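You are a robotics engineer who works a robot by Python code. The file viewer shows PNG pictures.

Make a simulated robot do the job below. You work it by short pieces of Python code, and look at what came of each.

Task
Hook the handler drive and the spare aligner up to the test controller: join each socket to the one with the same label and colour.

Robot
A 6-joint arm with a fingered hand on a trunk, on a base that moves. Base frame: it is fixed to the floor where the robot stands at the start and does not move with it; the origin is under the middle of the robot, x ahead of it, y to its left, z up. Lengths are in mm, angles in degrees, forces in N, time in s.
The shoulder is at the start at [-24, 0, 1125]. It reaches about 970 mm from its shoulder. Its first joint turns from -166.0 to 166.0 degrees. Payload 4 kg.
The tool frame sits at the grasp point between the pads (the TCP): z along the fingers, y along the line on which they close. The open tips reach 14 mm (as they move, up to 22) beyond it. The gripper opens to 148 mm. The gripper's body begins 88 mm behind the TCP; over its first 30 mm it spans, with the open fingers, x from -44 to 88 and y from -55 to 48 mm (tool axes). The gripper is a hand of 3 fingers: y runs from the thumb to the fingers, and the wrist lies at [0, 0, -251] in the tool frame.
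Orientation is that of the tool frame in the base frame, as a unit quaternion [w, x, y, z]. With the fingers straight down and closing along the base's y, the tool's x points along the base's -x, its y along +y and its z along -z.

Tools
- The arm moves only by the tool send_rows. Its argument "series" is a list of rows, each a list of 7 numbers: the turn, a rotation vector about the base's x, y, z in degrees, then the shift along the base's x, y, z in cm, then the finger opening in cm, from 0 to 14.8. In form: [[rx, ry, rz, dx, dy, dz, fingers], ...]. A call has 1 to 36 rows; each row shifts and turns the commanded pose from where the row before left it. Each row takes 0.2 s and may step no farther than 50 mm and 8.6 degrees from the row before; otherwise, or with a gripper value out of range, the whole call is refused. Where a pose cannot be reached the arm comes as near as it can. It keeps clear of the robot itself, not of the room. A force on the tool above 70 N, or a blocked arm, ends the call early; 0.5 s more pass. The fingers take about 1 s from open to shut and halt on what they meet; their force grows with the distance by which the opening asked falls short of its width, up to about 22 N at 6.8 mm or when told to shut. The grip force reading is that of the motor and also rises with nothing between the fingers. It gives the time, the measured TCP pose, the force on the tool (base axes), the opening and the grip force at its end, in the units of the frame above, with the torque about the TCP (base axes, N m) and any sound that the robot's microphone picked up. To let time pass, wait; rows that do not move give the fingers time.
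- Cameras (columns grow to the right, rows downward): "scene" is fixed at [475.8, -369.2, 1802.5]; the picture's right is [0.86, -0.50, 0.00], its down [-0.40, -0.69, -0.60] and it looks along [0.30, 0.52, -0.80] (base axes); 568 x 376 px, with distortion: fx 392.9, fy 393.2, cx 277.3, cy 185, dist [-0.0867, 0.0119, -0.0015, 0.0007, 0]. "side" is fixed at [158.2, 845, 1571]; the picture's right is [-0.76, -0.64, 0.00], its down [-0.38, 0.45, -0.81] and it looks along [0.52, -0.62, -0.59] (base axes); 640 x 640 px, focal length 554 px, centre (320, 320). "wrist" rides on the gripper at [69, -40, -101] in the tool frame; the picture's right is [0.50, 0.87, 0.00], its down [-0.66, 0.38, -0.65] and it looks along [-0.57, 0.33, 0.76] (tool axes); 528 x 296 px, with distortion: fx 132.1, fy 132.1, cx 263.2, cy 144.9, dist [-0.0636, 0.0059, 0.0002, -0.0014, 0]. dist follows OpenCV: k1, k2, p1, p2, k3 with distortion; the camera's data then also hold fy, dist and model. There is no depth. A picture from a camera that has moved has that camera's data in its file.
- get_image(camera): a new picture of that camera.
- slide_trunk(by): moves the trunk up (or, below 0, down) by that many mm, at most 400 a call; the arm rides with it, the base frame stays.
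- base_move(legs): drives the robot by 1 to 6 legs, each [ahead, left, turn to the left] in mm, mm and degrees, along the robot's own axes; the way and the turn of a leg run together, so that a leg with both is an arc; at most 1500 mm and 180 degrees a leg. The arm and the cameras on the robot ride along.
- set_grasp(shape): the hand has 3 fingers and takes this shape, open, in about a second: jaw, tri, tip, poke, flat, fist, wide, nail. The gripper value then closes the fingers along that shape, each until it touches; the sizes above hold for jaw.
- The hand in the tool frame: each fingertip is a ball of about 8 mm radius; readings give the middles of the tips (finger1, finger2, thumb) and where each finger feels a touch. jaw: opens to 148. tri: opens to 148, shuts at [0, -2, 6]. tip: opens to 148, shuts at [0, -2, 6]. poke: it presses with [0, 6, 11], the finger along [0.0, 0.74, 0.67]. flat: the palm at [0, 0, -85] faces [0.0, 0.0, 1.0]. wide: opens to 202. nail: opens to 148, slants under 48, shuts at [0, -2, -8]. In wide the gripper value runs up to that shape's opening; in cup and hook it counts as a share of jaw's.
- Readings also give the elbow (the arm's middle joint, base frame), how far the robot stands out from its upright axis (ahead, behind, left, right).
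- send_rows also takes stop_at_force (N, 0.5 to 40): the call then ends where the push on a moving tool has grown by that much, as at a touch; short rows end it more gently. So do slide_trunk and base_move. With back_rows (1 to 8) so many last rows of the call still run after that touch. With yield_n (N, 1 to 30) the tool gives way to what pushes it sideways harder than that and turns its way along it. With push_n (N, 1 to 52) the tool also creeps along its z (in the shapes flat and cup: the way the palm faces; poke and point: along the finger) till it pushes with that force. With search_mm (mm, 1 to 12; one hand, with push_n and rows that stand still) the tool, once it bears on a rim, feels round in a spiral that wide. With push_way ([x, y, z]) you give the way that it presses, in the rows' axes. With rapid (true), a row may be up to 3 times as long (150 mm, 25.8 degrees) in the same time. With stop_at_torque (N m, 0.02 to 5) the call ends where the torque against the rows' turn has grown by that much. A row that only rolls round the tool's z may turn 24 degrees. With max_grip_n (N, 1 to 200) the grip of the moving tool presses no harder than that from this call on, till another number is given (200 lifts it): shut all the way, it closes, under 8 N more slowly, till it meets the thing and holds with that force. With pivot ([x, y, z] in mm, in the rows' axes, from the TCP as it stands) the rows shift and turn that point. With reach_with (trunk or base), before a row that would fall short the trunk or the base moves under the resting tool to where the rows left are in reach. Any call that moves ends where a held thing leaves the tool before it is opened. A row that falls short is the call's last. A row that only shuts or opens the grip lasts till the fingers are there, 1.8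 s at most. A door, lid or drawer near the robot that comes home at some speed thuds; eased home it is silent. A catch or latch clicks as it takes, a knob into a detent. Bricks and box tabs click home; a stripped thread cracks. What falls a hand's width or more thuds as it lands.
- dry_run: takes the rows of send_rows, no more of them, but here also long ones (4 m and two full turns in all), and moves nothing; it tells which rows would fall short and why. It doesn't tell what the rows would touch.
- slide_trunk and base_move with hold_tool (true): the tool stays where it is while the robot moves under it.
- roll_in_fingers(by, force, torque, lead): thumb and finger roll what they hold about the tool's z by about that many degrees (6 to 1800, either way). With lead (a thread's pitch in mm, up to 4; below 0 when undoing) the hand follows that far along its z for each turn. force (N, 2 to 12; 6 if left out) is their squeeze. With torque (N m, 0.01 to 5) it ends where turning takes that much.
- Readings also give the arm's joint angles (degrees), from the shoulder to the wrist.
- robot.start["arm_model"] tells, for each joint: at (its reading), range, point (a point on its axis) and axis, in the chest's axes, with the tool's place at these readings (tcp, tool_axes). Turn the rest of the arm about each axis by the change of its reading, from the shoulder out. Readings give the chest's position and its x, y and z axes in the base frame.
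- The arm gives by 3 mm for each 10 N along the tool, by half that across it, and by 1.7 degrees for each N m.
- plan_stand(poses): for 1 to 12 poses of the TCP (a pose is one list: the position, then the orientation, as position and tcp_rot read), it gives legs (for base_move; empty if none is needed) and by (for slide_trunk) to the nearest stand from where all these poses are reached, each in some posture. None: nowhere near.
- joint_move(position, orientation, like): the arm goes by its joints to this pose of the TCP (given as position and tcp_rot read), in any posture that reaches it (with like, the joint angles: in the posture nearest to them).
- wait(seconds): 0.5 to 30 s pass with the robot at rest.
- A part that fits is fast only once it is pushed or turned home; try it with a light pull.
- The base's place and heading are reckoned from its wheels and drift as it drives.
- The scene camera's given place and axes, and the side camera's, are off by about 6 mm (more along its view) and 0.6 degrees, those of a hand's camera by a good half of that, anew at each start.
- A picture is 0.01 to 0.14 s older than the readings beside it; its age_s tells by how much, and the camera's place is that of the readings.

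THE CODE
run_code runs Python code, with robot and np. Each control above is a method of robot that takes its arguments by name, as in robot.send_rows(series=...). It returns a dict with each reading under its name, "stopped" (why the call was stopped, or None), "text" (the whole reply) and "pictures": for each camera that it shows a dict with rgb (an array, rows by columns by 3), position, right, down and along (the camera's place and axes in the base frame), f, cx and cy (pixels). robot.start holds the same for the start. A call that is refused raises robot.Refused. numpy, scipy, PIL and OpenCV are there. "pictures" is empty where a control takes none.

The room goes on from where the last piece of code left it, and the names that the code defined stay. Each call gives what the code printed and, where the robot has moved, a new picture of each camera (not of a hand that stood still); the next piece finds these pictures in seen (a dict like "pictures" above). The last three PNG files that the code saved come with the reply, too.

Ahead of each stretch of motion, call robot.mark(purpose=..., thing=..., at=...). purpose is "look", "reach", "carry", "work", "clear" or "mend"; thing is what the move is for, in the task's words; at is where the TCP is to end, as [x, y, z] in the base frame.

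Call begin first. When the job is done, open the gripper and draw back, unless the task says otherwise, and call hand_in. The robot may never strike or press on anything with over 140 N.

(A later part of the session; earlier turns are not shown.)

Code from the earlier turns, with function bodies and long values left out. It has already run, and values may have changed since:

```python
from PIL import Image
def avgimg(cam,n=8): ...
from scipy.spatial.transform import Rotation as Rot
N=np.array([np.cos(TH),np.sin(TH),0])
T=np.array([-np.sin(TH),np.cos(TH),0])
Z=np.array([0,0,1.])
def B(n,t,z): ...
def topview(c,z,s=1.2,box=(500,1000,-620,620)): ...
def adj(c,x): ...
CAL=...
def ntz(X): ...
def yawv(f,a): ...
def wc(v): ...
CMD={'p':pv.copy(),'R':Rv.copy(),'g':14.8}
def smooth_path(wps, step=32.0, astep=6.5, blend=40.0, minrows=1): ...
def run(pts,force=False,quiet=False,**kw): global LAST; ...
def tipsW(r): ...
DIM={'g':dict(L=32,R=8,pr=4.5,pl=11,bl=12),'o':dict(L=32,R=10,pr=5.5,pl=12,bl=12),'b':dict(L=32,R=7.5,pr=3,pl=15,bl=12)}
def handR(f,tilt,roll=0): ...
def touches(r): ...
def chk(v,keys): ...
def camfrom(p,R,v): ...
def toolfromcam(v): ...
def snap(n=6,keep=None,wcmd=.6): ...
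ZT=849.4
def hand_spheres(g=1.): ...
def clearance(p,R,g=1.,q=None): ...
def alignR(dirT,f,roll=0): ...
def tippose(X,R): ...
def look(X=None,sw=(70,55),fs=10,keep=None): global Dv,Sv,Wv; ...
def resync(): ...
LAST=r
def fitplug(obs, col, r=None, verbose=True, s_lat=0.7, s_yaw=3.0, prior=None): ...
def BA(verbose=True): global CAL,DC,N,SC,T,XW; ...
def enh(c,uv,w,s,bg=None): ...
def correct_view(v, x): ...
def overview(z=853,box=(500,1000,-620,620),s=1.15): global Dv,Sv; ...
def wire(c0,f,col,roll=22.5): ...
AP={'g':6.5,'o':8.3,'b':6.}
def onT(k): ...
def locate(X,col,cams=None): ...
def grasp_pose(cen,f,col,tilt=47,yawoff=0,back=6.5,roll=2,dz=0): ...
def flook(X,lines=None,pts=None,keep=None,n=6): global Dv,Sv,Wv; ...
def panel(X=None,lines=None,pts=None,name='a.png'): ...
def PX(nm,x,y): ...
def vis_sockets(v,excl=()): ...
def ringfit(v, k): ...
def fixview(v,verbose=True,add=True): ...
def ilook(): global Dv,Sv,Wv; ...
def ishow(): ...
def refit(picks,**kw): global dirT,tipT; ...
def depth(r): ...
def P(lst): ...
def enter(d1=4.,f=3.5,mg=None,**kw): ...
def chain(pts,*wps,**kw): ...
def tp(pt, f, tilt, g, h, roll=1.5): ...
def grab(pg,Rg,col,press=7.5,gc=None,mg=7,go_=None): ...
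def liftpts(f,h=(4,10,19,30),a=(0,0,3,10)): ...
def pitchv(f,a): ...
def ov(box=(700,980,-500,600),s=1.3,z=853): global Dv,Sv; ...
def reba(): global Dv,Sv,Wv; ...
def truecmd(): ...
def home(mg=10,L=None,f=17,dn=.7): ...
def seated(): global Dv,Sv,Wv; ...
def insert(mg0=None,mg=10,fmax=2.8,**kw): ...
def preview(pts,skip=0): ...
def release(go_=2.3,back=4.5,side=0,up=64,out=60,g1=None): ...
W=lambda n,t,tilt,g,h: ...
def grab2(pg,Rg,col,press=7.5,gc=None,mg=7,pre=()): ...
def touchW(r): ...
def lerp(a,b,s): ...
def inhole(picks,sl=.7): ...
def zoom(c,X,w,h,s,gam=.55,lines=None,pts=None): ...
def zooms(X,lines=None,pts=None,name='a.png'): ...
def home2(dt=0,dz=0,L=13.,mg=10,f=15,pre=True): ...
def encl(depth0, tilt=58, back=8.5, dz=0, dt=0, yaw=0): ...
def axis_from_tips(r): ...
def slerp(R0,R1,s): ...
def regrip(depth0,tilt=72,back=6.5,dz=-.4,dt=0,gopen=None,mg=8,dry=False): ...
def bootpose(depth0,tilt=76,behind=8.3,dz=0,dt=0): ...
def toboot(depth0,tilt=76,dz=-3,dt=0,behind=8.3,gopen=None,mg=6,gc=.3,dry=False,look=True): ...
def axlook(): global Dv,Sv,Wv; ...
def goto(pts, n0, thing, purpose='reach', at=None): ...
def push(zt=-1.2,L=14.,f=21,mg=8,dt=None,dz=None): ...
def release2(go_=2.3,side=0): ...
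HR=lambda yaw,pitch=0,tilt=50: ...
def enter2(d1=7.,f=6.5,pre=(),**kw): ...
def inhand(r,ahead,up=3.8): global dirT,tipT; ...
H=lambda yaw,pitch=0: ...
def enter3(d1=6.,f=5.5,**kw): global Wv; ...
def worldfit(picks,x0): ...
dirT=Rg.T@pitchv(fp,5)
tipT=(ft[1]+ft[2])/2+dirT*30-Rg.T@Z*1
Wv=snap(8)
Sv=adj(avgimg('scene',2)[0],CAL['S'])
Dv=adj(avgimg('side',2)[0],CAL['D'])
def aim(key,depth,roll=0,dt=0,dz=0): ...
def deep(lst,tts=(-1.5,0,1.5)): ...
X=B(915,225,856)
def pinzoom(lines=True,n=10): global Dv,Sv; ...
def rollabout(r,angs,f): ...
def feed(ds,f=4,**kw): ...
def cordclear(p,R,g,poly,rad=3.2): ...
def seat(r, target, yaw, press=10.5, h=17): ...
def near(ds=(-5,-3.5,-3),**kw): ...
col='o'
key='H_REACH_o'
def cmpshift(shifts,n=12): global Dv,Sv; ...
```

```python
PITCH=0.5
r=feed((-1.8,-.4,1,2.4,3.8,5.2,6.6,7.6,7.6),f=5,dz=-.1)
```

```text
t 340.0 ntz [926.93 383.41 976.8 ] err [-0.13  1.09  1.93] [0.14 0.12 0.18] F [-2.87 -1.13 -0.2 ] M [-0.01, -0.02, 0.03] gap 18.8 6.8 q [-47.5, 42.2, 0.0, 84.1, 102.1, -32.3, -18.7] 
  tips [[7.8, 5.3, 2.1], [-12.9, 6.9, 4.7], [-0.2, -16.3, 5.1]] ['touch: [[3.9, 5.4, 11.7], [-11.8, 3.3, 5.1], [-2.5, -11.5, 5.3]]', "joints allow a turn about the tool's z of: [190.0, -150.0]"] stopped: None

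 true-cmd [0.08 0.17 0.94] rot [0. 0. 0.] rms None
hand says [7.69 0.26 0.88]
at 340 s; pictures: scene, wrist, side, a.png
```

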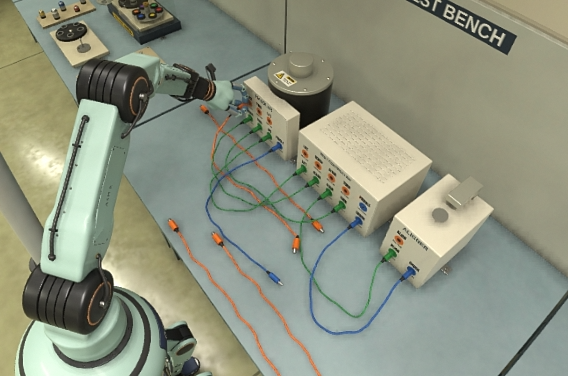

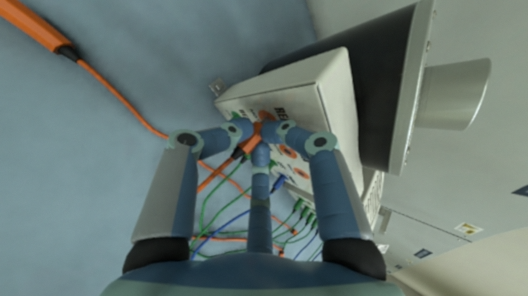

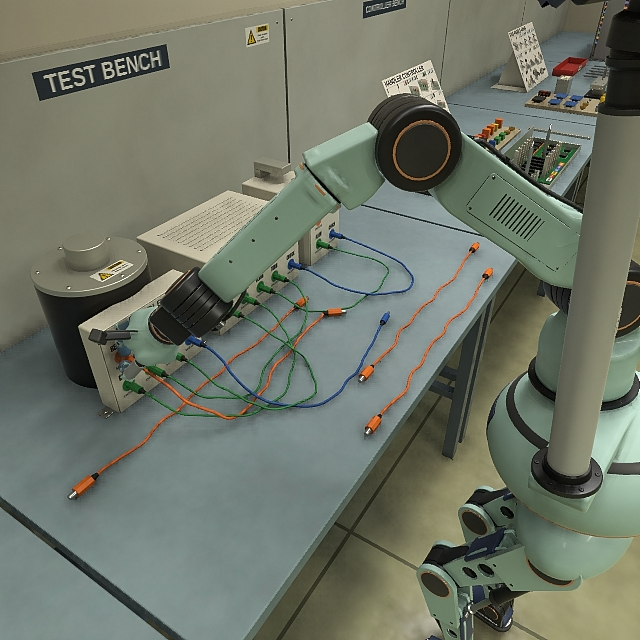

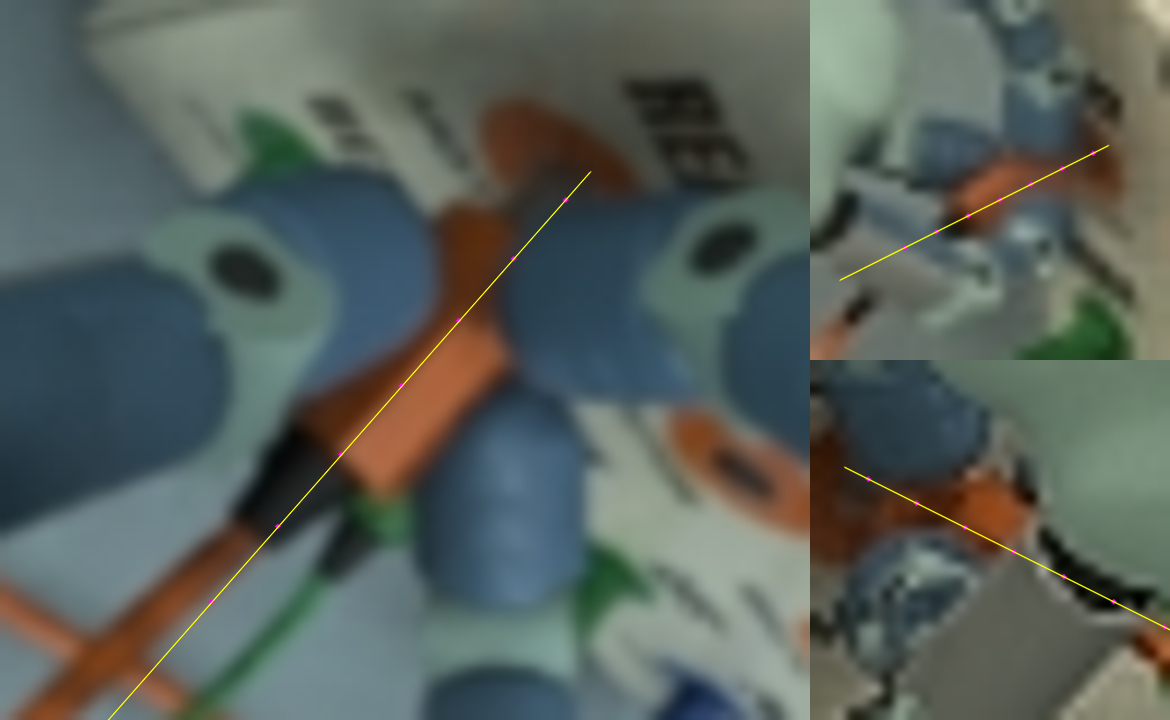

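```python
deep([('W',53,250,531,.3),('W',42,335,450,.4),('S',42,955,213,.7)])
axis_from_tips(r); pinzoom()
```

```text
rear t -1.5 depth 1.6 rear z -5.2 [ 2.1 -0.5 -2.5  1.2  1.9  2.1]
rear t 0 depth 1.4 rear z -2.7 [ 1.8 -0.4 -2.4  0.9  1.4  1.2]
rear t 1.5 depth 1.1 rear z -0.2 [ 1.5 -0.4 -2.2  0.6  0.8  0.2]
tips [[-17.2, -0.3, 19.1], [-27.0, -12.1, 4.9], [-27.4, 14.4, 4.2]] circumcentre t,z [1.2 5.9] radius 13.3
at 340 s; pictures: a.png
```

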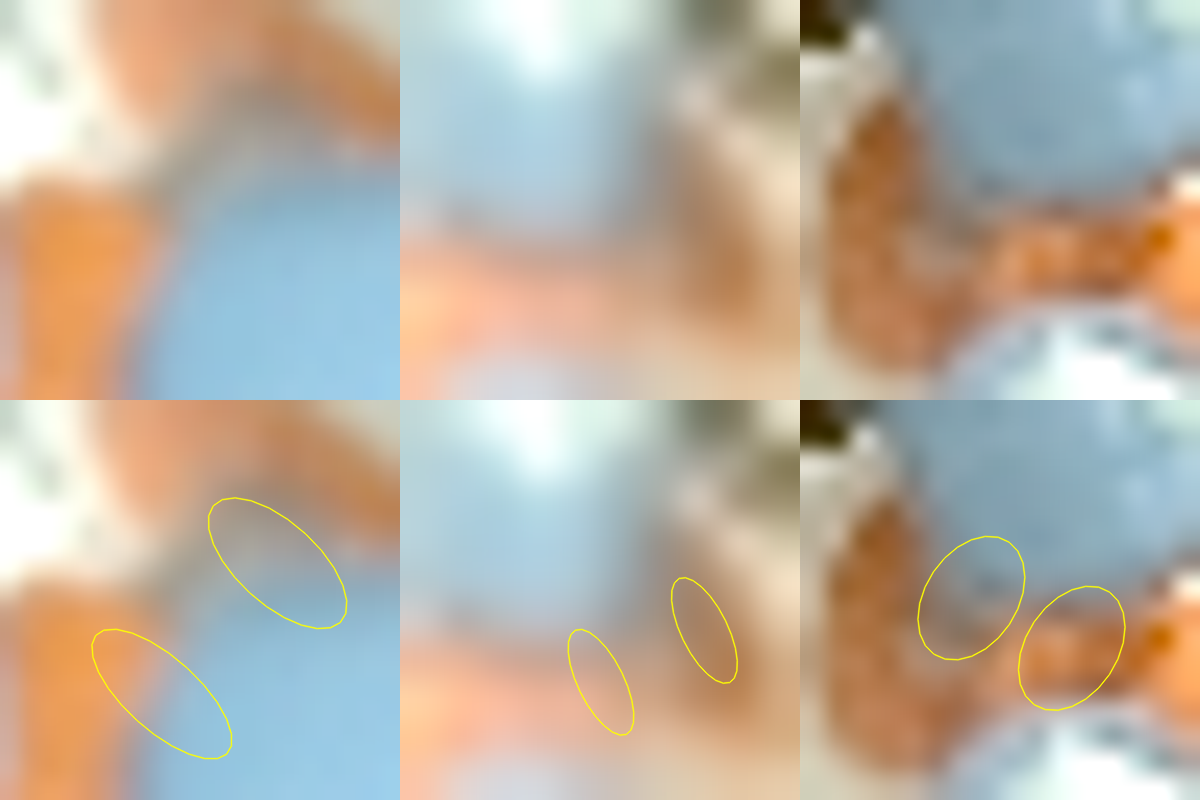

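```python
def leanin(r,ang,adv,dz=0,dt=0,n=4,**kw):
    ft=np.array(r['fingertips']); mid=(ft[1]+ft[2])/2; R0=CMD['R'].copy(); m0=CMD['p']+R0@mid; g=CMD['g']; pts=[]
    for i in range(1,n+2):
        s=min(1,i/n); Q=Rot.from_rotvec(-T*np.radians(ang*min(1,s*1.4))).as_matrix(); R=Q@R0
        pts.append((m0+N*adv*s+(Z*dz+T*dt)*min(1,s*2)-R@mid,R,g))
    print('tilt after',np.degrees(np.arccos(-pts[-1][1][2,2])).round(1))
    r=run(pts,**kw); axlook(); axis_from_tips(r); return r
r=leanin(r,10,4.5,dz=-.6,dt=-.8)
```

```text
tilt after 56.3
t 341.2 ntz [928.53 382.59 975.7 ] err [-1.4   1.07  1.22] [-0.46  2.32  0.29] F [-0.78  0.2   0.6 ] M [0.0, 0.0, -0.03] gap 13.0 7.2 q [-48.4, 43.0, 0.0, 88.1, 82.7, -35.8, 0.4] 
  tips [[7.3, 4.2, 3.5], [-6.6, 3.6, 3.5], [-0.3, -9.6, 3.1]] ["joints allow a turn about the tool's z of: [170.0, -170.0]", 'stopped in row 4: the held thing left the tool; the commanded pose is now the measured one'] stopped: stopped in row 4: the held thing left the tool; the commanded pose is now the measured one

 true-cmd [-0.3   0.48 -0.58] rot [-0.   -0.06  0.01] rms 0.72
tips [[-15.0, -0.1, 16.7], [-22.0, -6.6, 6.6], [-23.1, 8.0, 5.9]] circumcentre t,z [0.9 9. ] radius 7.8
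at 341 s; pictures: scene, wrist, side, a.png
```

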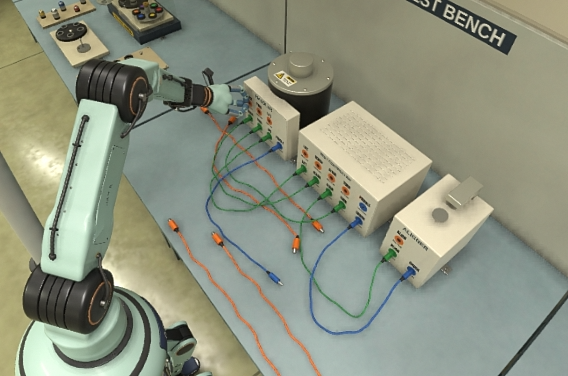

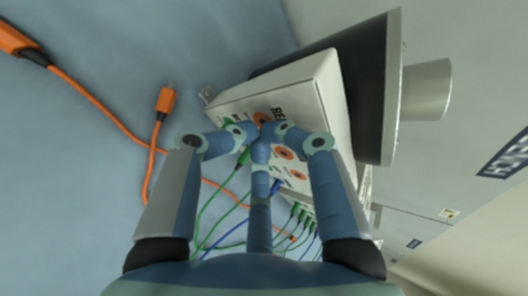

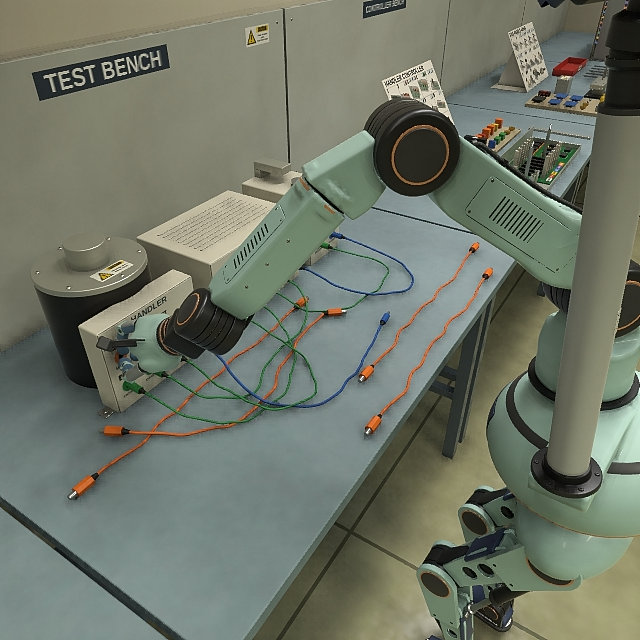

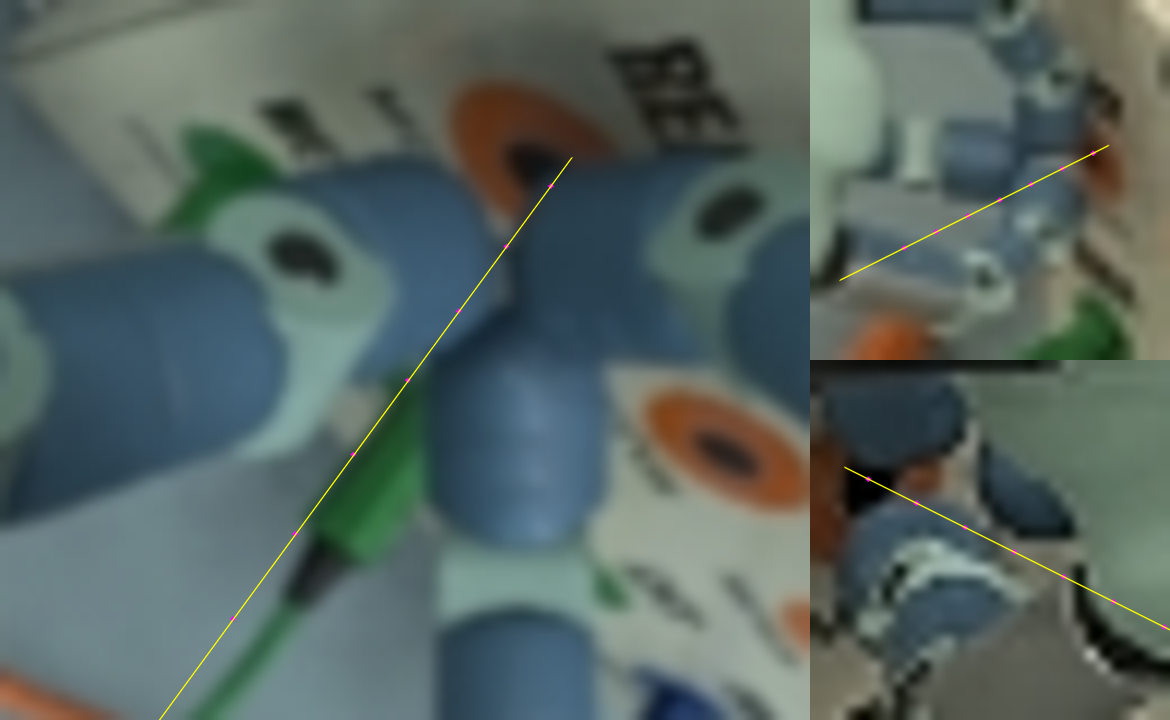

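```python
resync(); CMD['g']=1.3; CMD['p']=CMD['p']-T*1.2-Z*1.4
print([l for l in LAST['text'].split('\n') if 'heard' in l])
box=(760,970,330,600)
Sv=adj(avgimg('scene',4)[0],CAL['S']); Dv=adj(avgimg('side',4)[0],CAL['D'])
Image.fromarray(np.hstack([topview(wc(Wv),ZT+6,2.4,box),topview(Dv,ZT+6,2.4,box)])).save('c.png')
cen=locate(B(915,450,857),'o',cams=(Dv,))
```

```text
[]
[923.87 452.64 858.  ]
at 341 s; pictures: c.png
```

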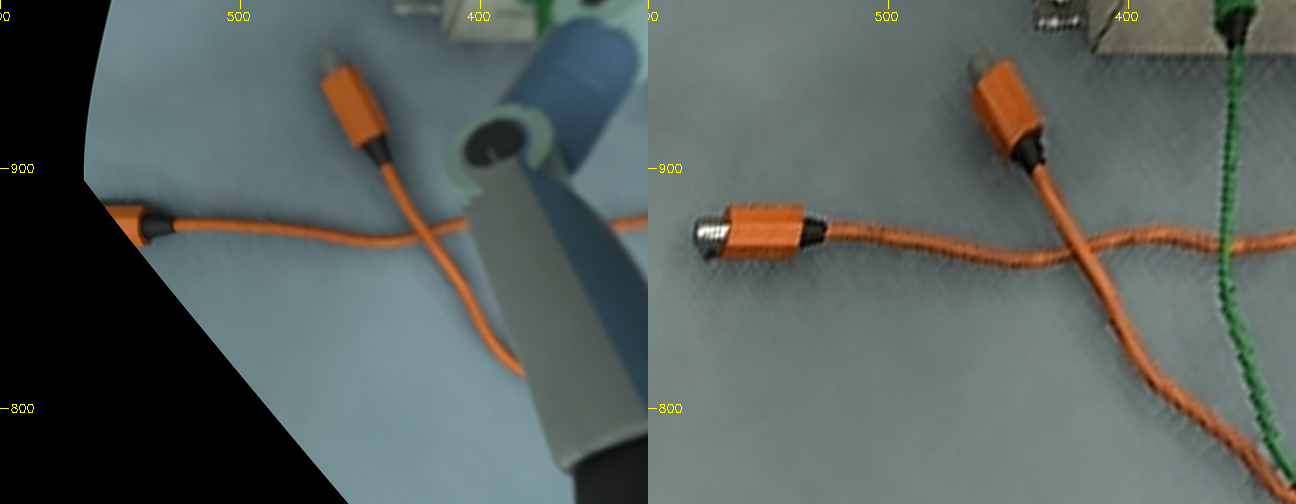

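```python
def polyclear(p,R,g,poly):
    C,rd=hand_spheres(g); X=ntz(p+C@R.T); poly=np.array(poly,float)
    Pp=np.vstack([a+(b-a)*s for a,b in zip(poly[:-1],poly[1:]) for s in np.linspace(0,1,15)])
    D=np.linalg.norm(X[:,None]-Pp[None,:,:3],axis=2)-rd[:,None]-Pp[None,:,3]; i=np.unravel_index(D.argmin(),D.shape); return round(float(D.min()),1),int(i[0])
gleg=[(952,382,897,7),(924,382,897,7),(912,382,897,3),(870,380,888,2),(830,370,868,2),(790,345,855,2)]
cen=B(925,452,ZT+AP['o']); fp=yawv(N,28)
panel(cen,lines=wire(cen,fp,'o'))
for yo in (0,-10,-16,-22,-28):
    pg,Rg=grasp_pose(cen,fp,'o',tilt=50,back=5,roll=4,yawoff=yo)
    print(yo,[min(polyclear(pg+Z*h,Rg,g_,gleg) for h in range(0,50,5)) for g_ in (3.0,1.6)],clearance(pg,Rg,3.)[0])
for t_ in (480,488):
    p,R,g_=tp(B(874,t_,0),yawv(N,87),48,1.6,0,roll=4); print(t_,polyclear(p,R,g_,gleg),clearance(p,R,g_))
```

```text
0 [(-10.0, 12), (-10.0, 12)] (20.8, 'H', 10)
-10 [(-3.9, 11), (-1.7, 12)] (23.0, 'H', 9)
-16 [(-0.0, 11), (2.5, 11)] (24.2, 'H', 9)
-22 [(4.4, 11), (6.6, 11)] (25.6, 'H', 9)
-28 [(9.1, 11), (11.4, 11)] (26.1, 'H', 6)
480 (1.7, 0) ((8.5, 'H', 4), (-0.8, 9))
488 (4.5, 0) ((8.5, 'H', 4), (-0.8, 9))
at 341 s; pictures: a.png
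```

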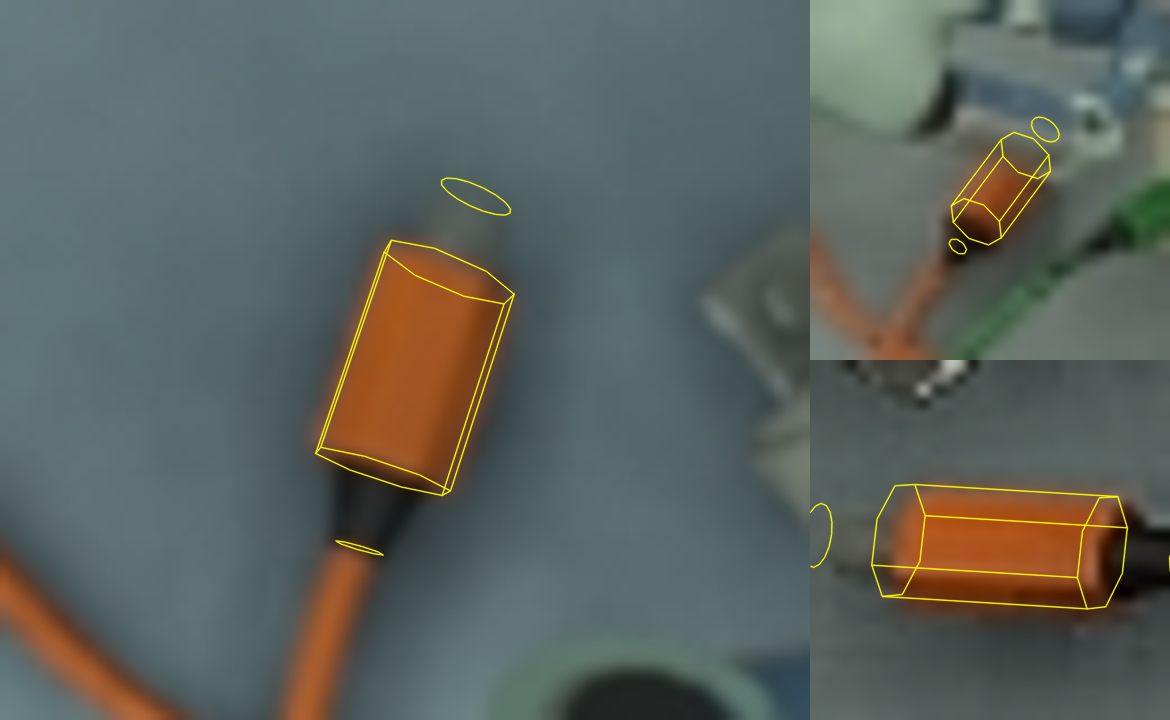

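```python
DIM['o'].update(pl=11.2,bl=11.5); PITCH=0
cen=B(924.6,451.8,ZT+AP['o'])
pg,Rg=grasp_pose(cen,fp,'o',tilt=49,back=5,roll=4,yawoff=-19)
pts=smooth_path([(CMD['p']-N*14+T*22-Z*4,CMD['R'],2.2),(pg+Z*62+T*4,Rg,3.0),(pg+Z*20,Rg,3.0)],step=28,astep=6,blend=30)
preview(pts,skip=1); print(min(polyclear(p,R,g_,gleg) for p,R,g_ in pts))
r=goto(pts,0,'orange lead, left plug','mend',at=pg)
flook(cen,lines=wire(cen,fp,col)); print(ntz(Wv['p']),ntz(CMD['p']))
```

```text
rows 7 ok True dq 4 qmin [-51.  43.  81.  78. -36.  -3.] qmax [-49.  53.  88.  85. -26.   4.] box (8.9, 'H', 5) end ((25.1, 'H', 9), (18.1, 9)) table (18.1, 9)
(2.0, 11)
t 343.0 ntz [922.2  452.03 892.3 ] err [1.1  3.14 1.17] [-0.09  0.27 -0.33] F [ 0.21 -0.73 -0.9 ] M [-0.02, 0.01, -0.02] gap 30.2 0.0 q [-49.3, 53.5, 0.0, 79.7, 80.0, -26.2, 2.4] 
  tips [[20.0, 10.6, 5.7], [-21.0, 12.0, 6.2], [0.1, -23.0, 6.6]] ["joints allow a turn about the tool's z of: [170.0, -170.0]"] stopped: None
[921.25 449.41 891.38] [921.1  448.89 891.13]
at 343 s; pictures: scene, wrist, side, a.png
```

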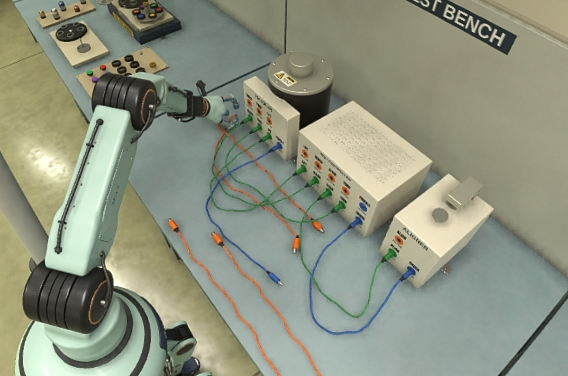

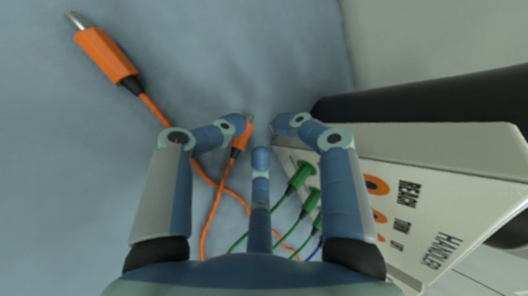

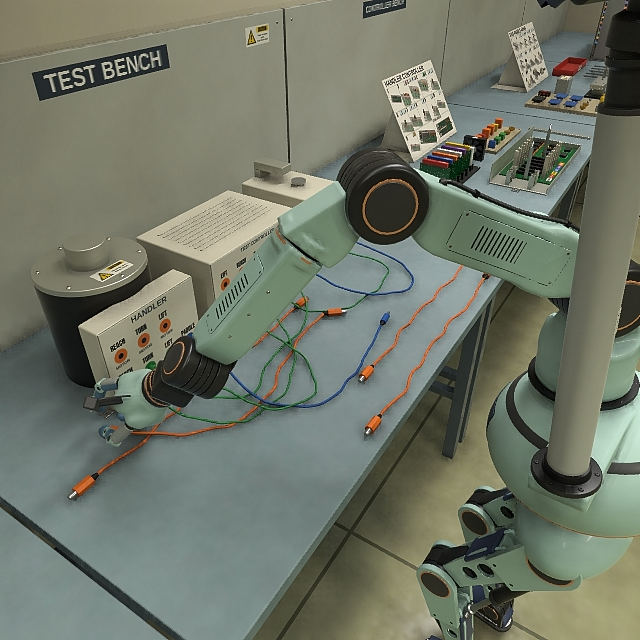

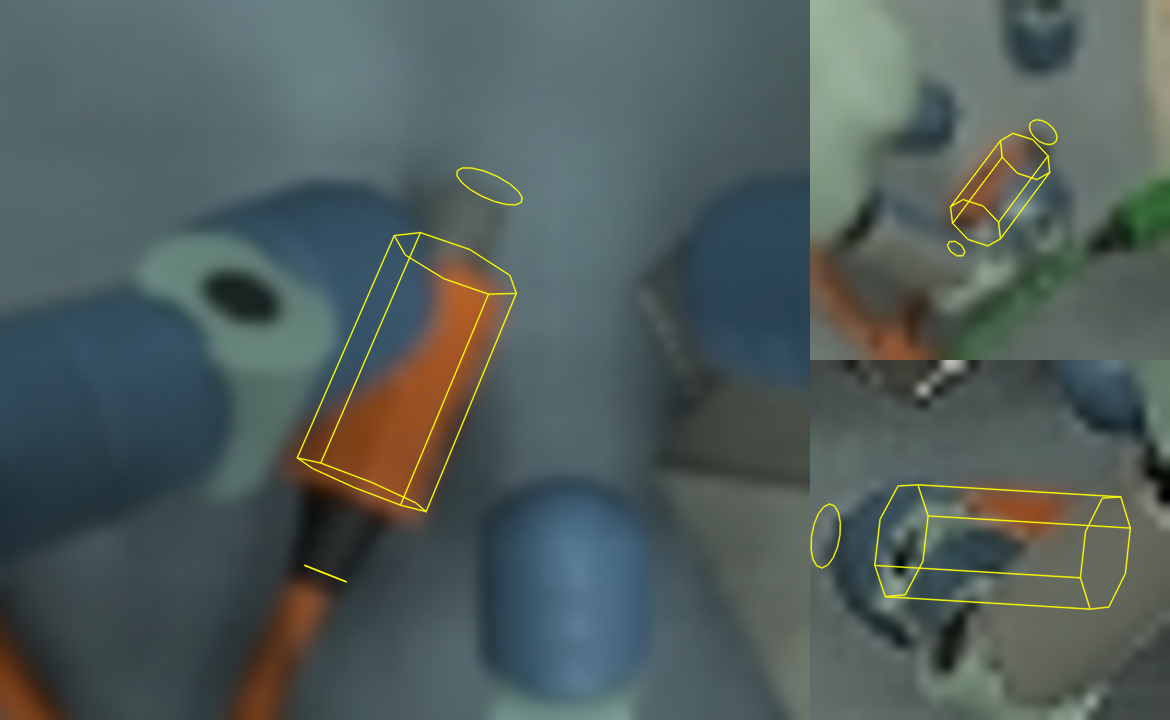

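```python
cen=cen-fp*1.5+np.cross(Z,fp)*.7
pg,Rg=grasp_pose(cen,fp,'o',tilt=49,back=5,roll=4,yawoff=-18)
robot.mark(purpose='mend',thing='orange lead, left plug',at=list(map(float,pg)))
r=grab(pg,Rg,col,press=9); print(touchW(r))
flook(cen,lines=wire(cen,fp,col))
box=(820,960,400,580); Image.fromarray(topview(wc(Wv),ZT+2.7,4,box)).save('c.png')
```

```text
t 344.9 ntz [919.35 451.8  867.7 ] err [-0.11  2.99  5.57] [0.13 0.09 0.03] F [-2.27  1.11  8.7 ] M [0.1, 0.05, 0.02] gap 19.5 6.6 q [-48.8, 55.9, 0.0, 79.7, 72.8, -25.6, 8.9] 
  tips [[10.3, 6.5, 2.6], [-12.7, 10.9, 5.1], [-0.2, -15.0, 5.0]] ['touch: [[7.9, 4.2, 11.0], [-12.7, 6.0, 5.2], [-2.0, -13.7, 9.0]]', "joints allow a turn about the tool's z of: [160.0, -180.0]"] stopped: None
tips [929.33 452.53 875.12 922.19 436.87 859.04 915.75 464.89 859.59] pinch dist 28.8
[[933.2, 454.6, 867.2], [919.9, 440.9, 857.4], [918.4, 463.6, 856.1]]
at 345 s; pictures: scene, wrist, side, a.png, c.png
```

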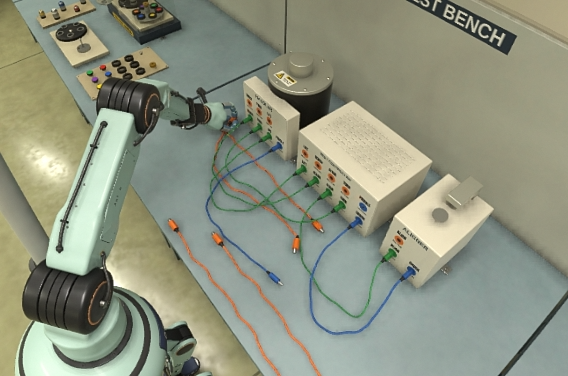

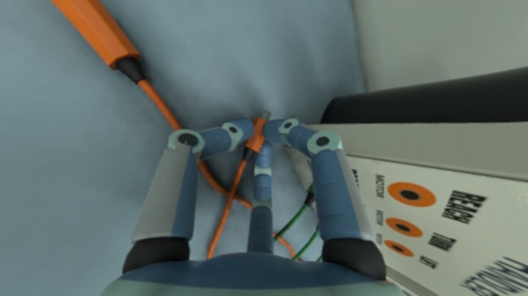

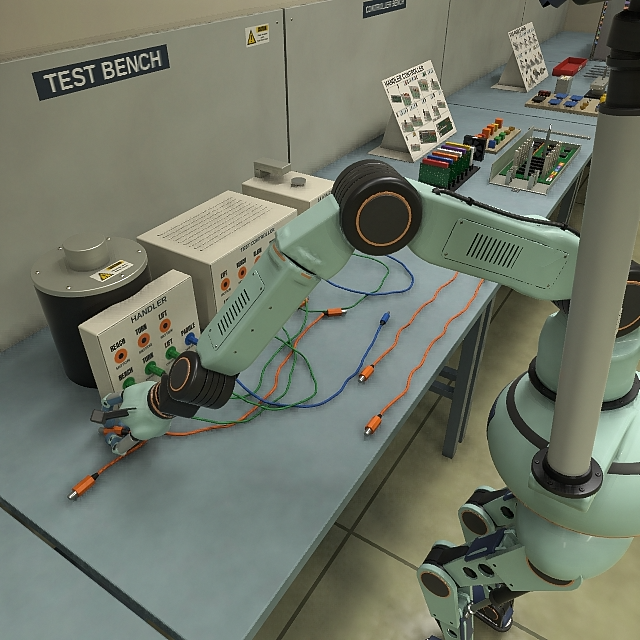

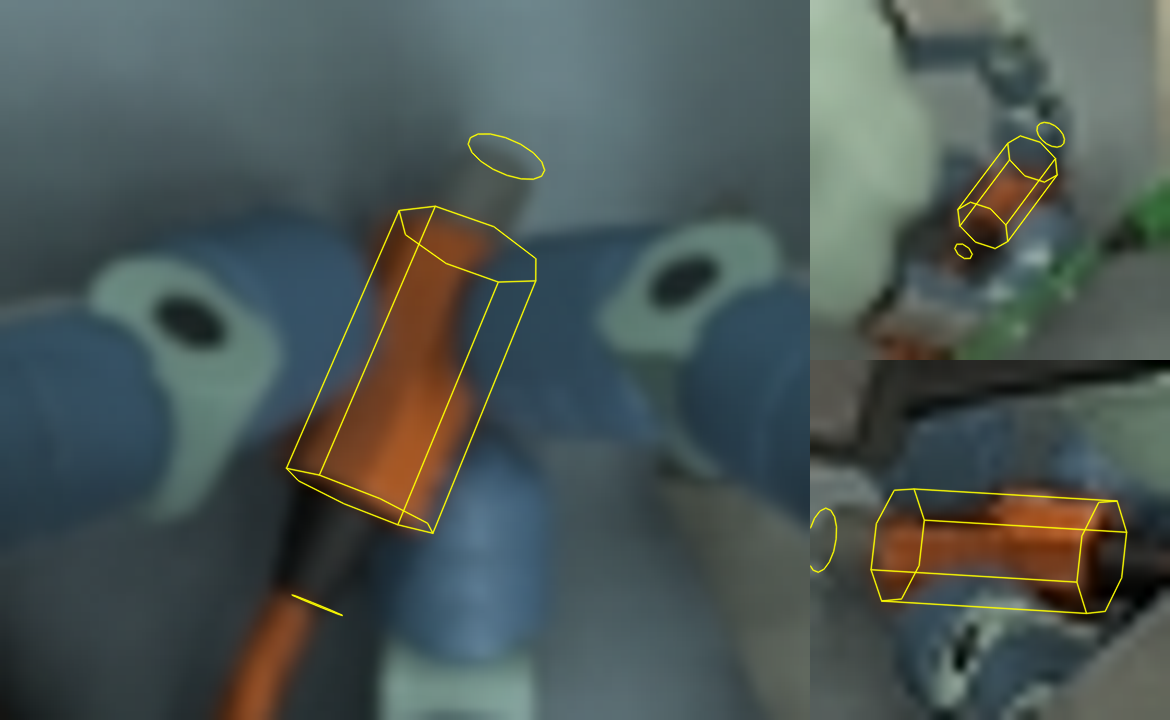

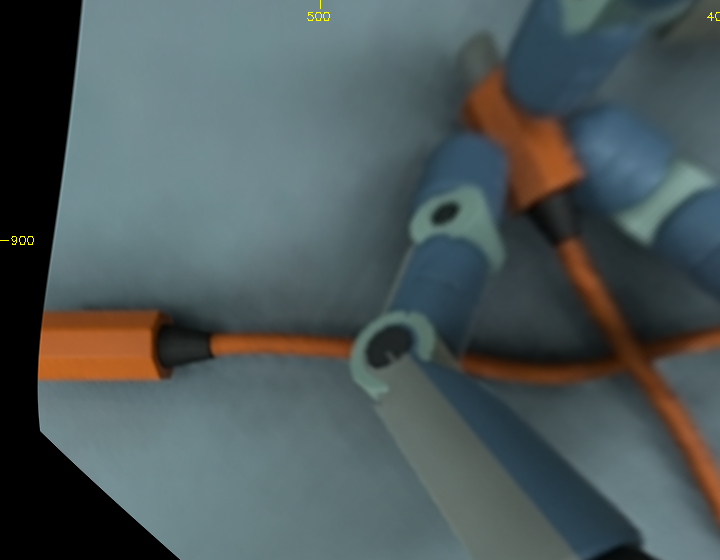

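```python
g=CMD['g']; ft=np.array(r['fingertips']); mid=(ft[1]+ft[2])/2; R0=CMD['R'].copy(); zc=(CMD['p']+R0@mid)[2]
PM=lambda n,t,h,yaw,tilt=49,roll=4:(B(n,t,zc+h)-handR(yawv(N,yaw),tilt,roll)@mid,handR(yawv(N,yaw),tilt,roll),g)
pts=liftpts(fp,h=(4,9),a=(0,0))
pts=chain(pts,PM(908,468,19,26,48),PM(885,484,21,62,47),PM(872.8,486,17,82,47),step=20,astep=6.5,blend=20)
preview(pts); print(min(polyclear(p,R,g_,gleg) for p,R,g_ in pts))
r=goto(pts,0,'orange lead, left plug','mend')
X=B(873,492,868); flook(X,lines=wire(X,yawv(N,85),col)); print(touchW(r))
box=(820,930,420,570); Image.fromarray(np.hstack([topview(wc(Wv),ZT+2.7,4,box),topview(Dv,ZT+2.7,4,box)])).save('c.png')
```

```text
rows 16 ok True dq 33 qmin [ -49.   51.   68. -116.  -40.    9.] qmax [-35.  58.  85.  73.  -9. 138.] box (28.6, 'H', 4) end ((28.6, 'H', 4), (9.7, 9)) table (-3.2, 9)
(5.6, 12)
[[ -49.   56.   80.   72.  -26.    9.]
 [ -49.   55.   80.   73.  -26.    9.]
 [ -48.   55.   81.   71.  -24.    9.]
 [ -48.   54.   82.   64.  -20.   12.]
 [ -47.   53.   83.   54.  -16.   17.]
 [ -45.   52.   84.   39.  -13.   27.]
 [ -44.   52.   85.   15.  -10.   46.]
 [ -43.   51.   85.  -18.   -9.   74.]
 [ -41.   52.   84.  -49.  -11.  100.]
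 [ -40.   52.   83.  -71.  -14.  117.]
 [ -39.   52.   81.  -86.  -18.  127.]
 [ -38.   53.   79.  -96.  -23.  132.]
 [ -37.   54.   76. -104.  -28.  135.]
 [ -36.   56.   73. -110.  -33.  136.]
 [ -35.   58.   69. -115.  -38.  137.]
 [ -35.   58.   68. -116.  -40.  138.]]
Traceback (most recent call last):
  File "code227", line 6, in <module>
    r=goto(pts,0,'orange lead, left plug','mend')
  File "code113", line 8, in goto
    return run(pts)
  File "code17", line 64, in run
    if (not ok or dq>30) and not force: print(Q.round(0)); raise Exception('path not ok %s dq %.0f'%(ok,dq))
                                                           ^^^^^^^^^^^^^^^^^^^^^^^^^^^^^^^^^^^^^^^^^^^^^^^^^
Exception: path not ok True dq 33
at 345 s; pictures: none, as the robot has not moved
```

```python
pts=liftpts(fp,h=(4,9),a=(0,0))
pts=chain(pts,PM(908,470,24,22,55),PM(888,488,27,50,58),PM(872.8,486,17,82,47),step=20,astep=6.,blend=20)
preview(pts); print(min(polyclear(p,R,g_,gleg) for p,R,g_ in pts))
r=goto(pts,0,'orange lead, left plug','mend')
X=B(873,492,868); flook(X,lines=wire(X,yawv(N,85),col)); print(touchW(r))
box=(820,930,420,570); Image.fromarray(np.hstack([topview(wc(Wv),ZT+2.7,4,box),topview(Dv,ZT+2.7,4,box)])).save('c.png')
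```

```text
rows 18 ok True dq 15 qmin [ -49.   52.   68. -116.  -40.    9.] qmax [-35.  58.  90.  73. -24. 138.] box (28.6, 'H', 4) end ((28.6, 'H', 4), (9.7, 9)) table (-3.2, 9)
(5.6, 12)
t 348.9 ntz [873.47 488.45 880.2 ] err [1.41 1.52 1.09] [-0.17  0.22 -0.13] F [ 0.05 -0.41  0.7 ] M [0.03, 0.01, -0.02] gap 19.3 2.8 q [-34.8, 58.0, 0.0, 67.5, -116.9, -39.7, 138.5] 
  tips [[10.9, 7.0, 4.5], [-13.9, 9.1, 4.7], [0.7, -17.0, 5.9]] ['touch: [-, [-12.1, 3.2, 4.8], [-1.2, -10.5, 5.6]]', "joints allow a turn about the tool's z of: [30.0, -310.0]"] stopped: None
[[881.1, 484.8, 869.8], [864.4, 489.5, 872.4]]
at 349 s; pictures: scene, wrist, side, a.png, c.png
```

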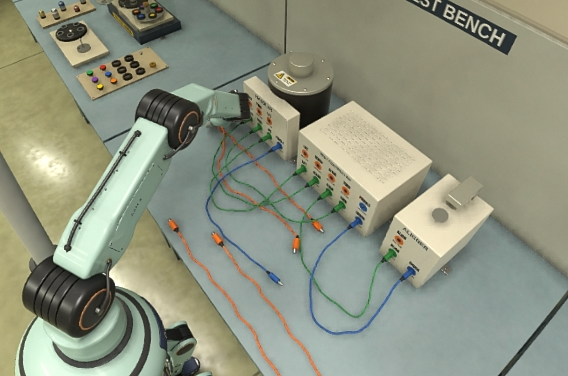

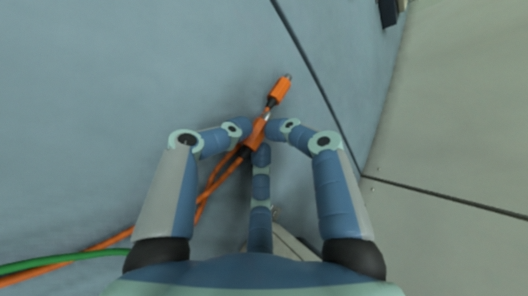

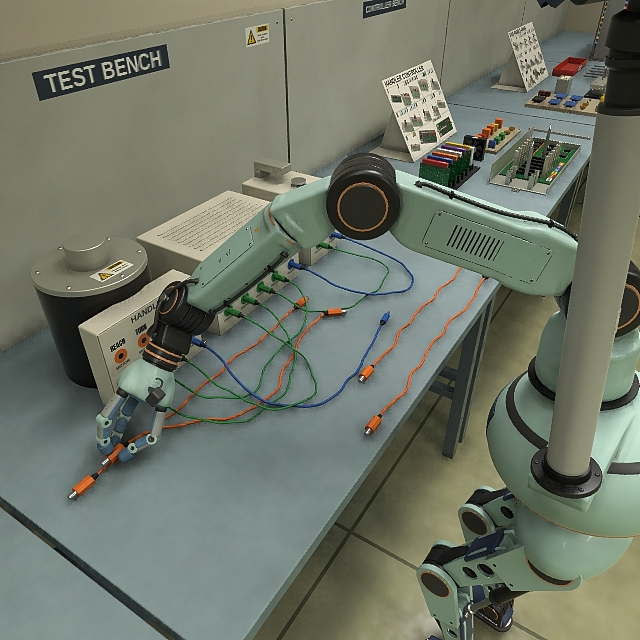

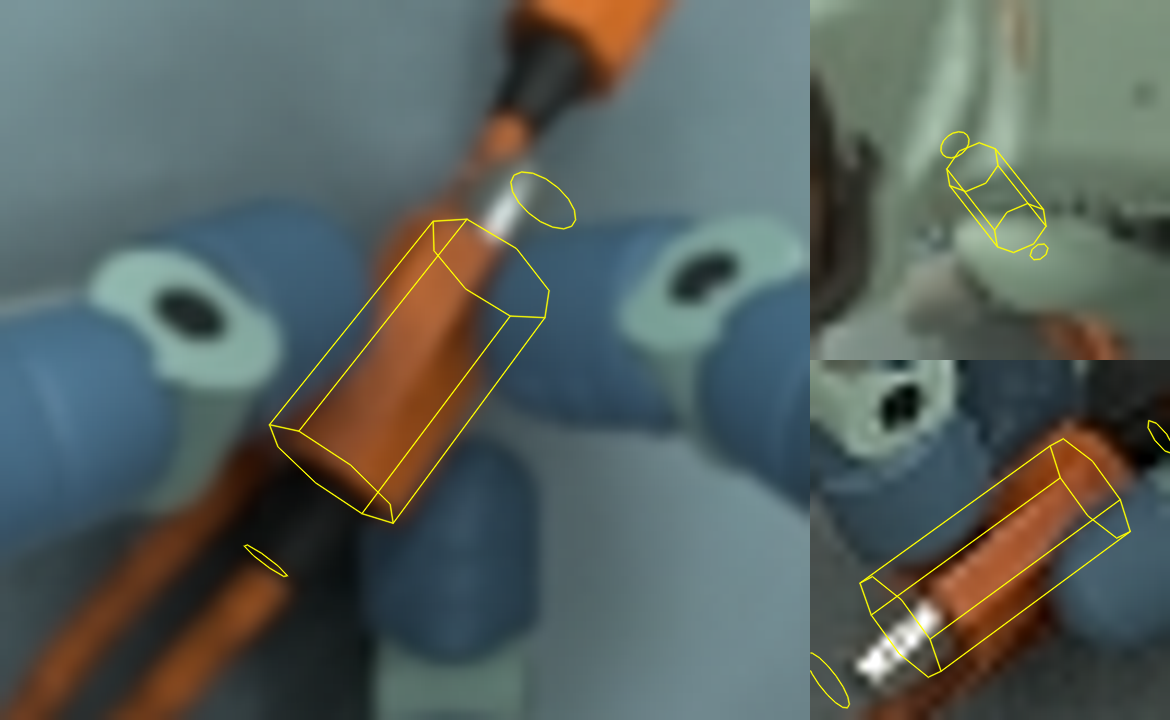

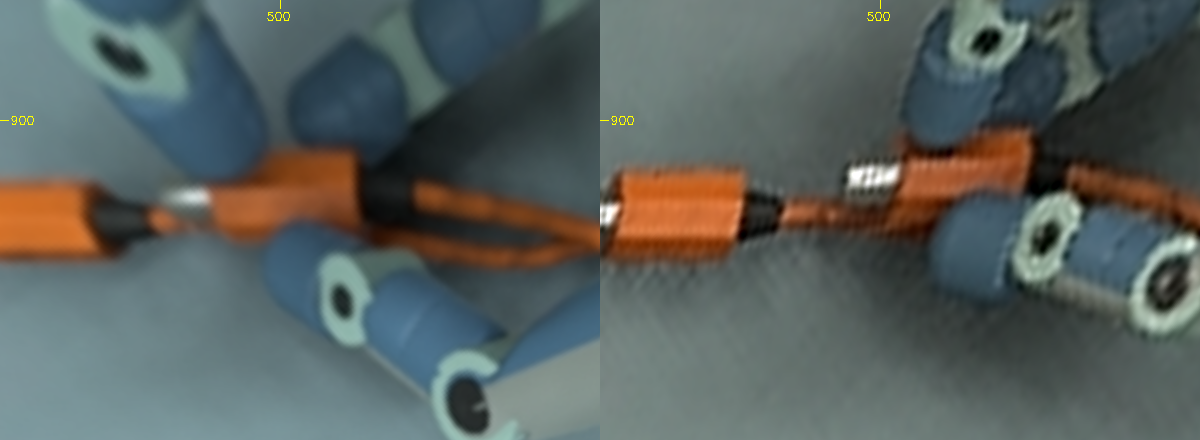

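```python
pts=[PM(873.2,486,h,y,47) for h,y in ((13,81),(9,80),(5,80),(2,80),(-.5,80),(-1.5,80),(-1.5,80))]
r=goto(pts,0,'orange lead, left plug','mend'); ft=np.array(r['fingertips']); print('tips',ntz(tipsW(r)).ravel(),'pinch dist',np.linalg.norm(ft[1]-ft[2]).round(1)); print(touchW(r))
X=B(873,492,862.5); flook(X,lines=wire(X,yawv(N,88),col))
```

```text
t 350.4 ntz [876.82 489.42 868.3 ] err [4.34 2.46 7.69] [ 0.36  0.11 -0.06] F [ 2.76  2.56 10.9 ] M [0.16, -0.01, -0.03] gap 19.5 7.0 q [-35.0, 59.3, 0.0, 67.8, -113.6, -37.6, 136.3] 
  tips [[13.7, 9.4, 5.3], [-12.1, 9.5, 4.7], [0.1, -15.1, 4.8]] ['touch: [[11.5, 8.5, 13.3], [-10.0, 4.8, 4.3], [-2.0, -9.9, 5.1]]', "joints allow a turn about the tool's z of: [30.0, -310.0]"] stopped: None
tips [881.33 503.97 876.78 890.25 486.61 859.89 863.04 490.3  860.52] pinch dist 27.5
[[881.9, 508.2, 869.6], [885.1, 486.9, 860.1], [868.7, 490.1, 860.5]]
at 350 s; pictures: scene, wrist, side, a.png
```

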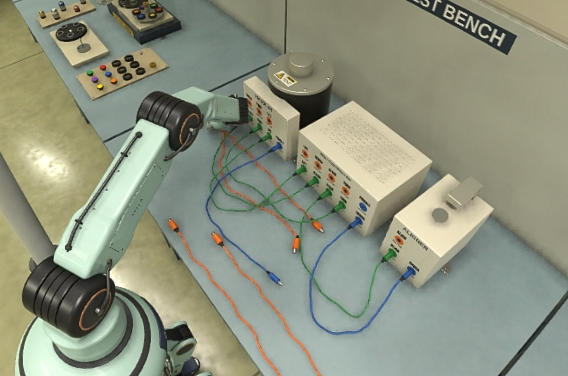

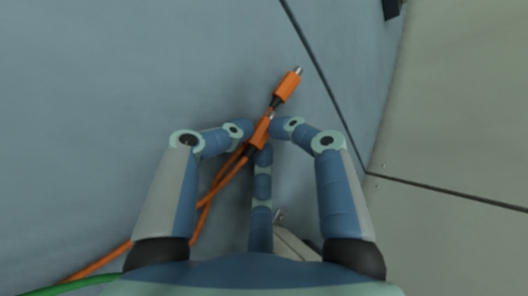

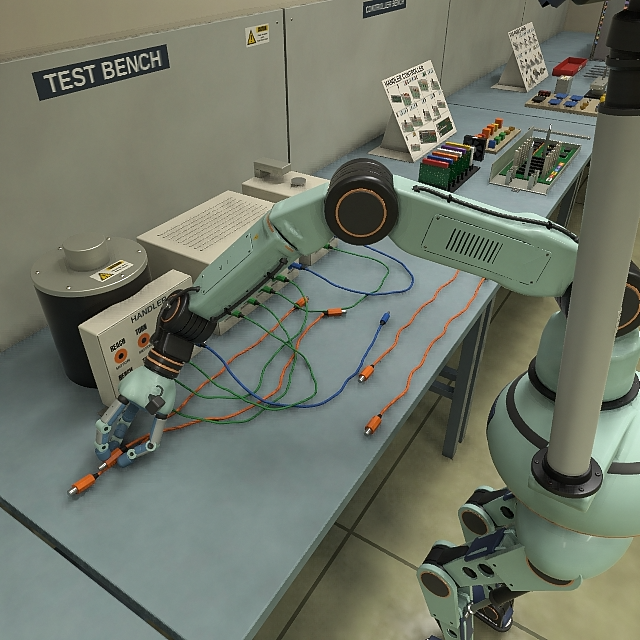

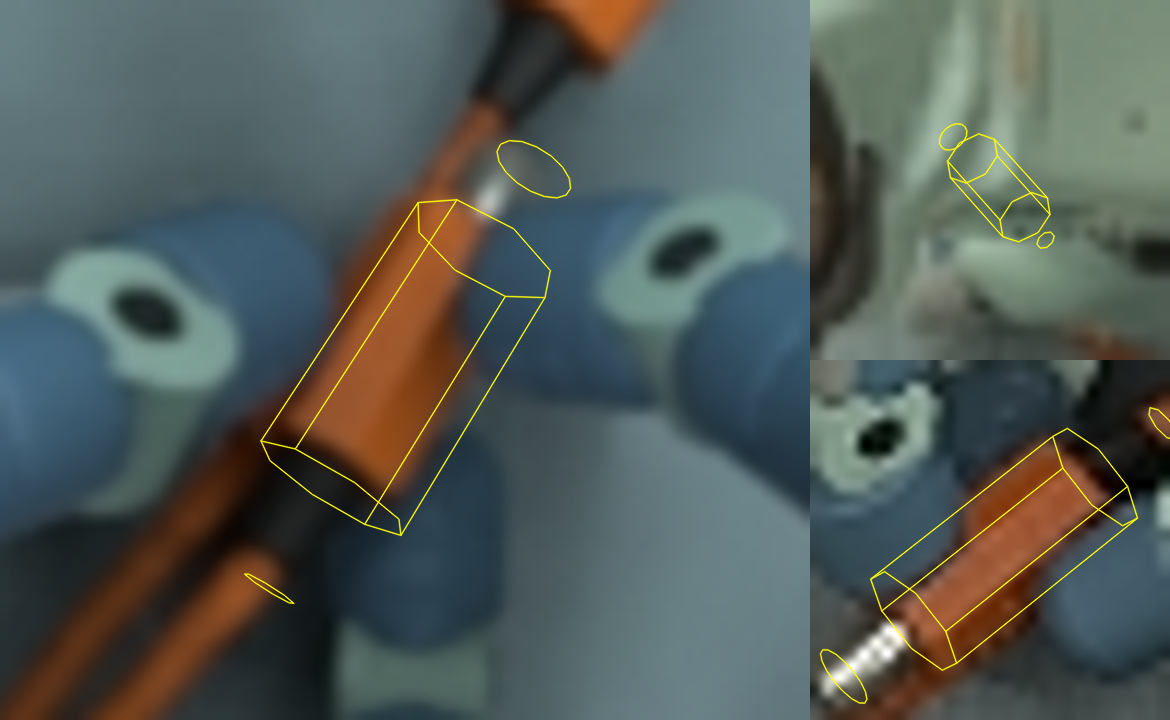

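```python
pts=[PM(872.2,486,h,80,47) for h in (-3.5,-5,-5)]
r=run(pts); ft=np.array(r['fingertips']); print('tips',ntz(tipsW(r)).ravel(),'pinch dist',np.linalg.norm(ft[1]-ft[2]).round(1)); print(touchW(r))
Rg=CMD['R'].copy(); fp=yawv(N,89)
inhand(r,32,up=0.5)
Rt=alignR(dirT,N); pt=tippose(XW[key]-N*13,Rt)
pts=liftpts(fp,h=(6,14,25),a=(0,0,0))
pts=chain(pts,(B(860,475,925),alignR(dirT,pitchv(yawv(N,68),12),2),g),(B(865,425,975),alignR(dirT,pitchv(yawv(N,28),12)),g),(pt-N*16+Z*3,alignR(dirT,pitchv(yawv(N,3),3)),g),(pt,Rt,g),step=30,astep=6.2)
preview(pts)
r=goto(pts,0,'orange lead to handler REACH','carry'); ilook()
```

```text
t 351.3 ntz [873.58 489.34 867.9 ] err [ 2.1   2.39 10.79] [ 0.58 -0.25 -0.18] F [ 1.46  2.63 16.  ] M [0.22, 0.08, -0.06] gap 19.2 7.4 q [-35.0, 59.2, 0.0, 68.3, -112.6, -37.1, 135.2] 
  tips [[13.7, 10.0, 5.3], [-11.7, 10.8, 5.2], [-0.2, -14.0, 5.2]] ['touch: [[11.6, 8.0, 12.8], [-9.9, 6.3, 4.2], [-3.3, -11.9, 8.6]]', "joints allow a turn about the tool's z of: [30.0, -300.0]"] stopped: None
tips [878.63 503.97 876.64 888.18 487.39 859.91 861.03 490.57 859.91] pinch dist 27.3
[[878.1, 507.8, 869.6], [883.3, 487.0, 860.4], [864.4, 491.4, 856.2]]
rows 22 ok True dq 15 qmin [ -52.   39.   68. -115.  -42.  -11.] qmax [-35.  59. 104. 103. -28. 138.] box (19.7, 'H', 6) end ((19.7, 'H', 6), (101.9, 9)) table (-6.3, 9)
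t 356.0 ntz [907.79 385.14 971.4 ] err [0.06 1.42 0.94] [ 0.04  0.24 -0.12] F [ 0.13 -0.52 -0.5 ] M [0.01, -0.04, 0.0] gap 19.2 5.1 q [-51.0, 44.3, 0.0, 82.4, 104.0, -42.1, -11.4] 
  tips [[9.4, 5.4, 3.1], [-13.6, 8.7, 5.0], [-0.1, -16.0, 5.4]] ['touch: [[5.3, 1.9, 9.1], [-11.7, 2.8, 5.0], [-3.7, -11.9, 4.7]]', "joints allow a turn about the tool's z of: [180.0, -160.0]"] stopped: None
H_REACH_o [0.42 0.15] 13.7 45; 
 true-cmd [0.08 0.33 0.64] rot [-0.01  0.    0.  ] rms 0.06
tip-socket [-12.93   0.4    0.59] dir [ 1.  0. -0.]
at 356 s; pictures: scene, wrist, side, a.png, b.png
```

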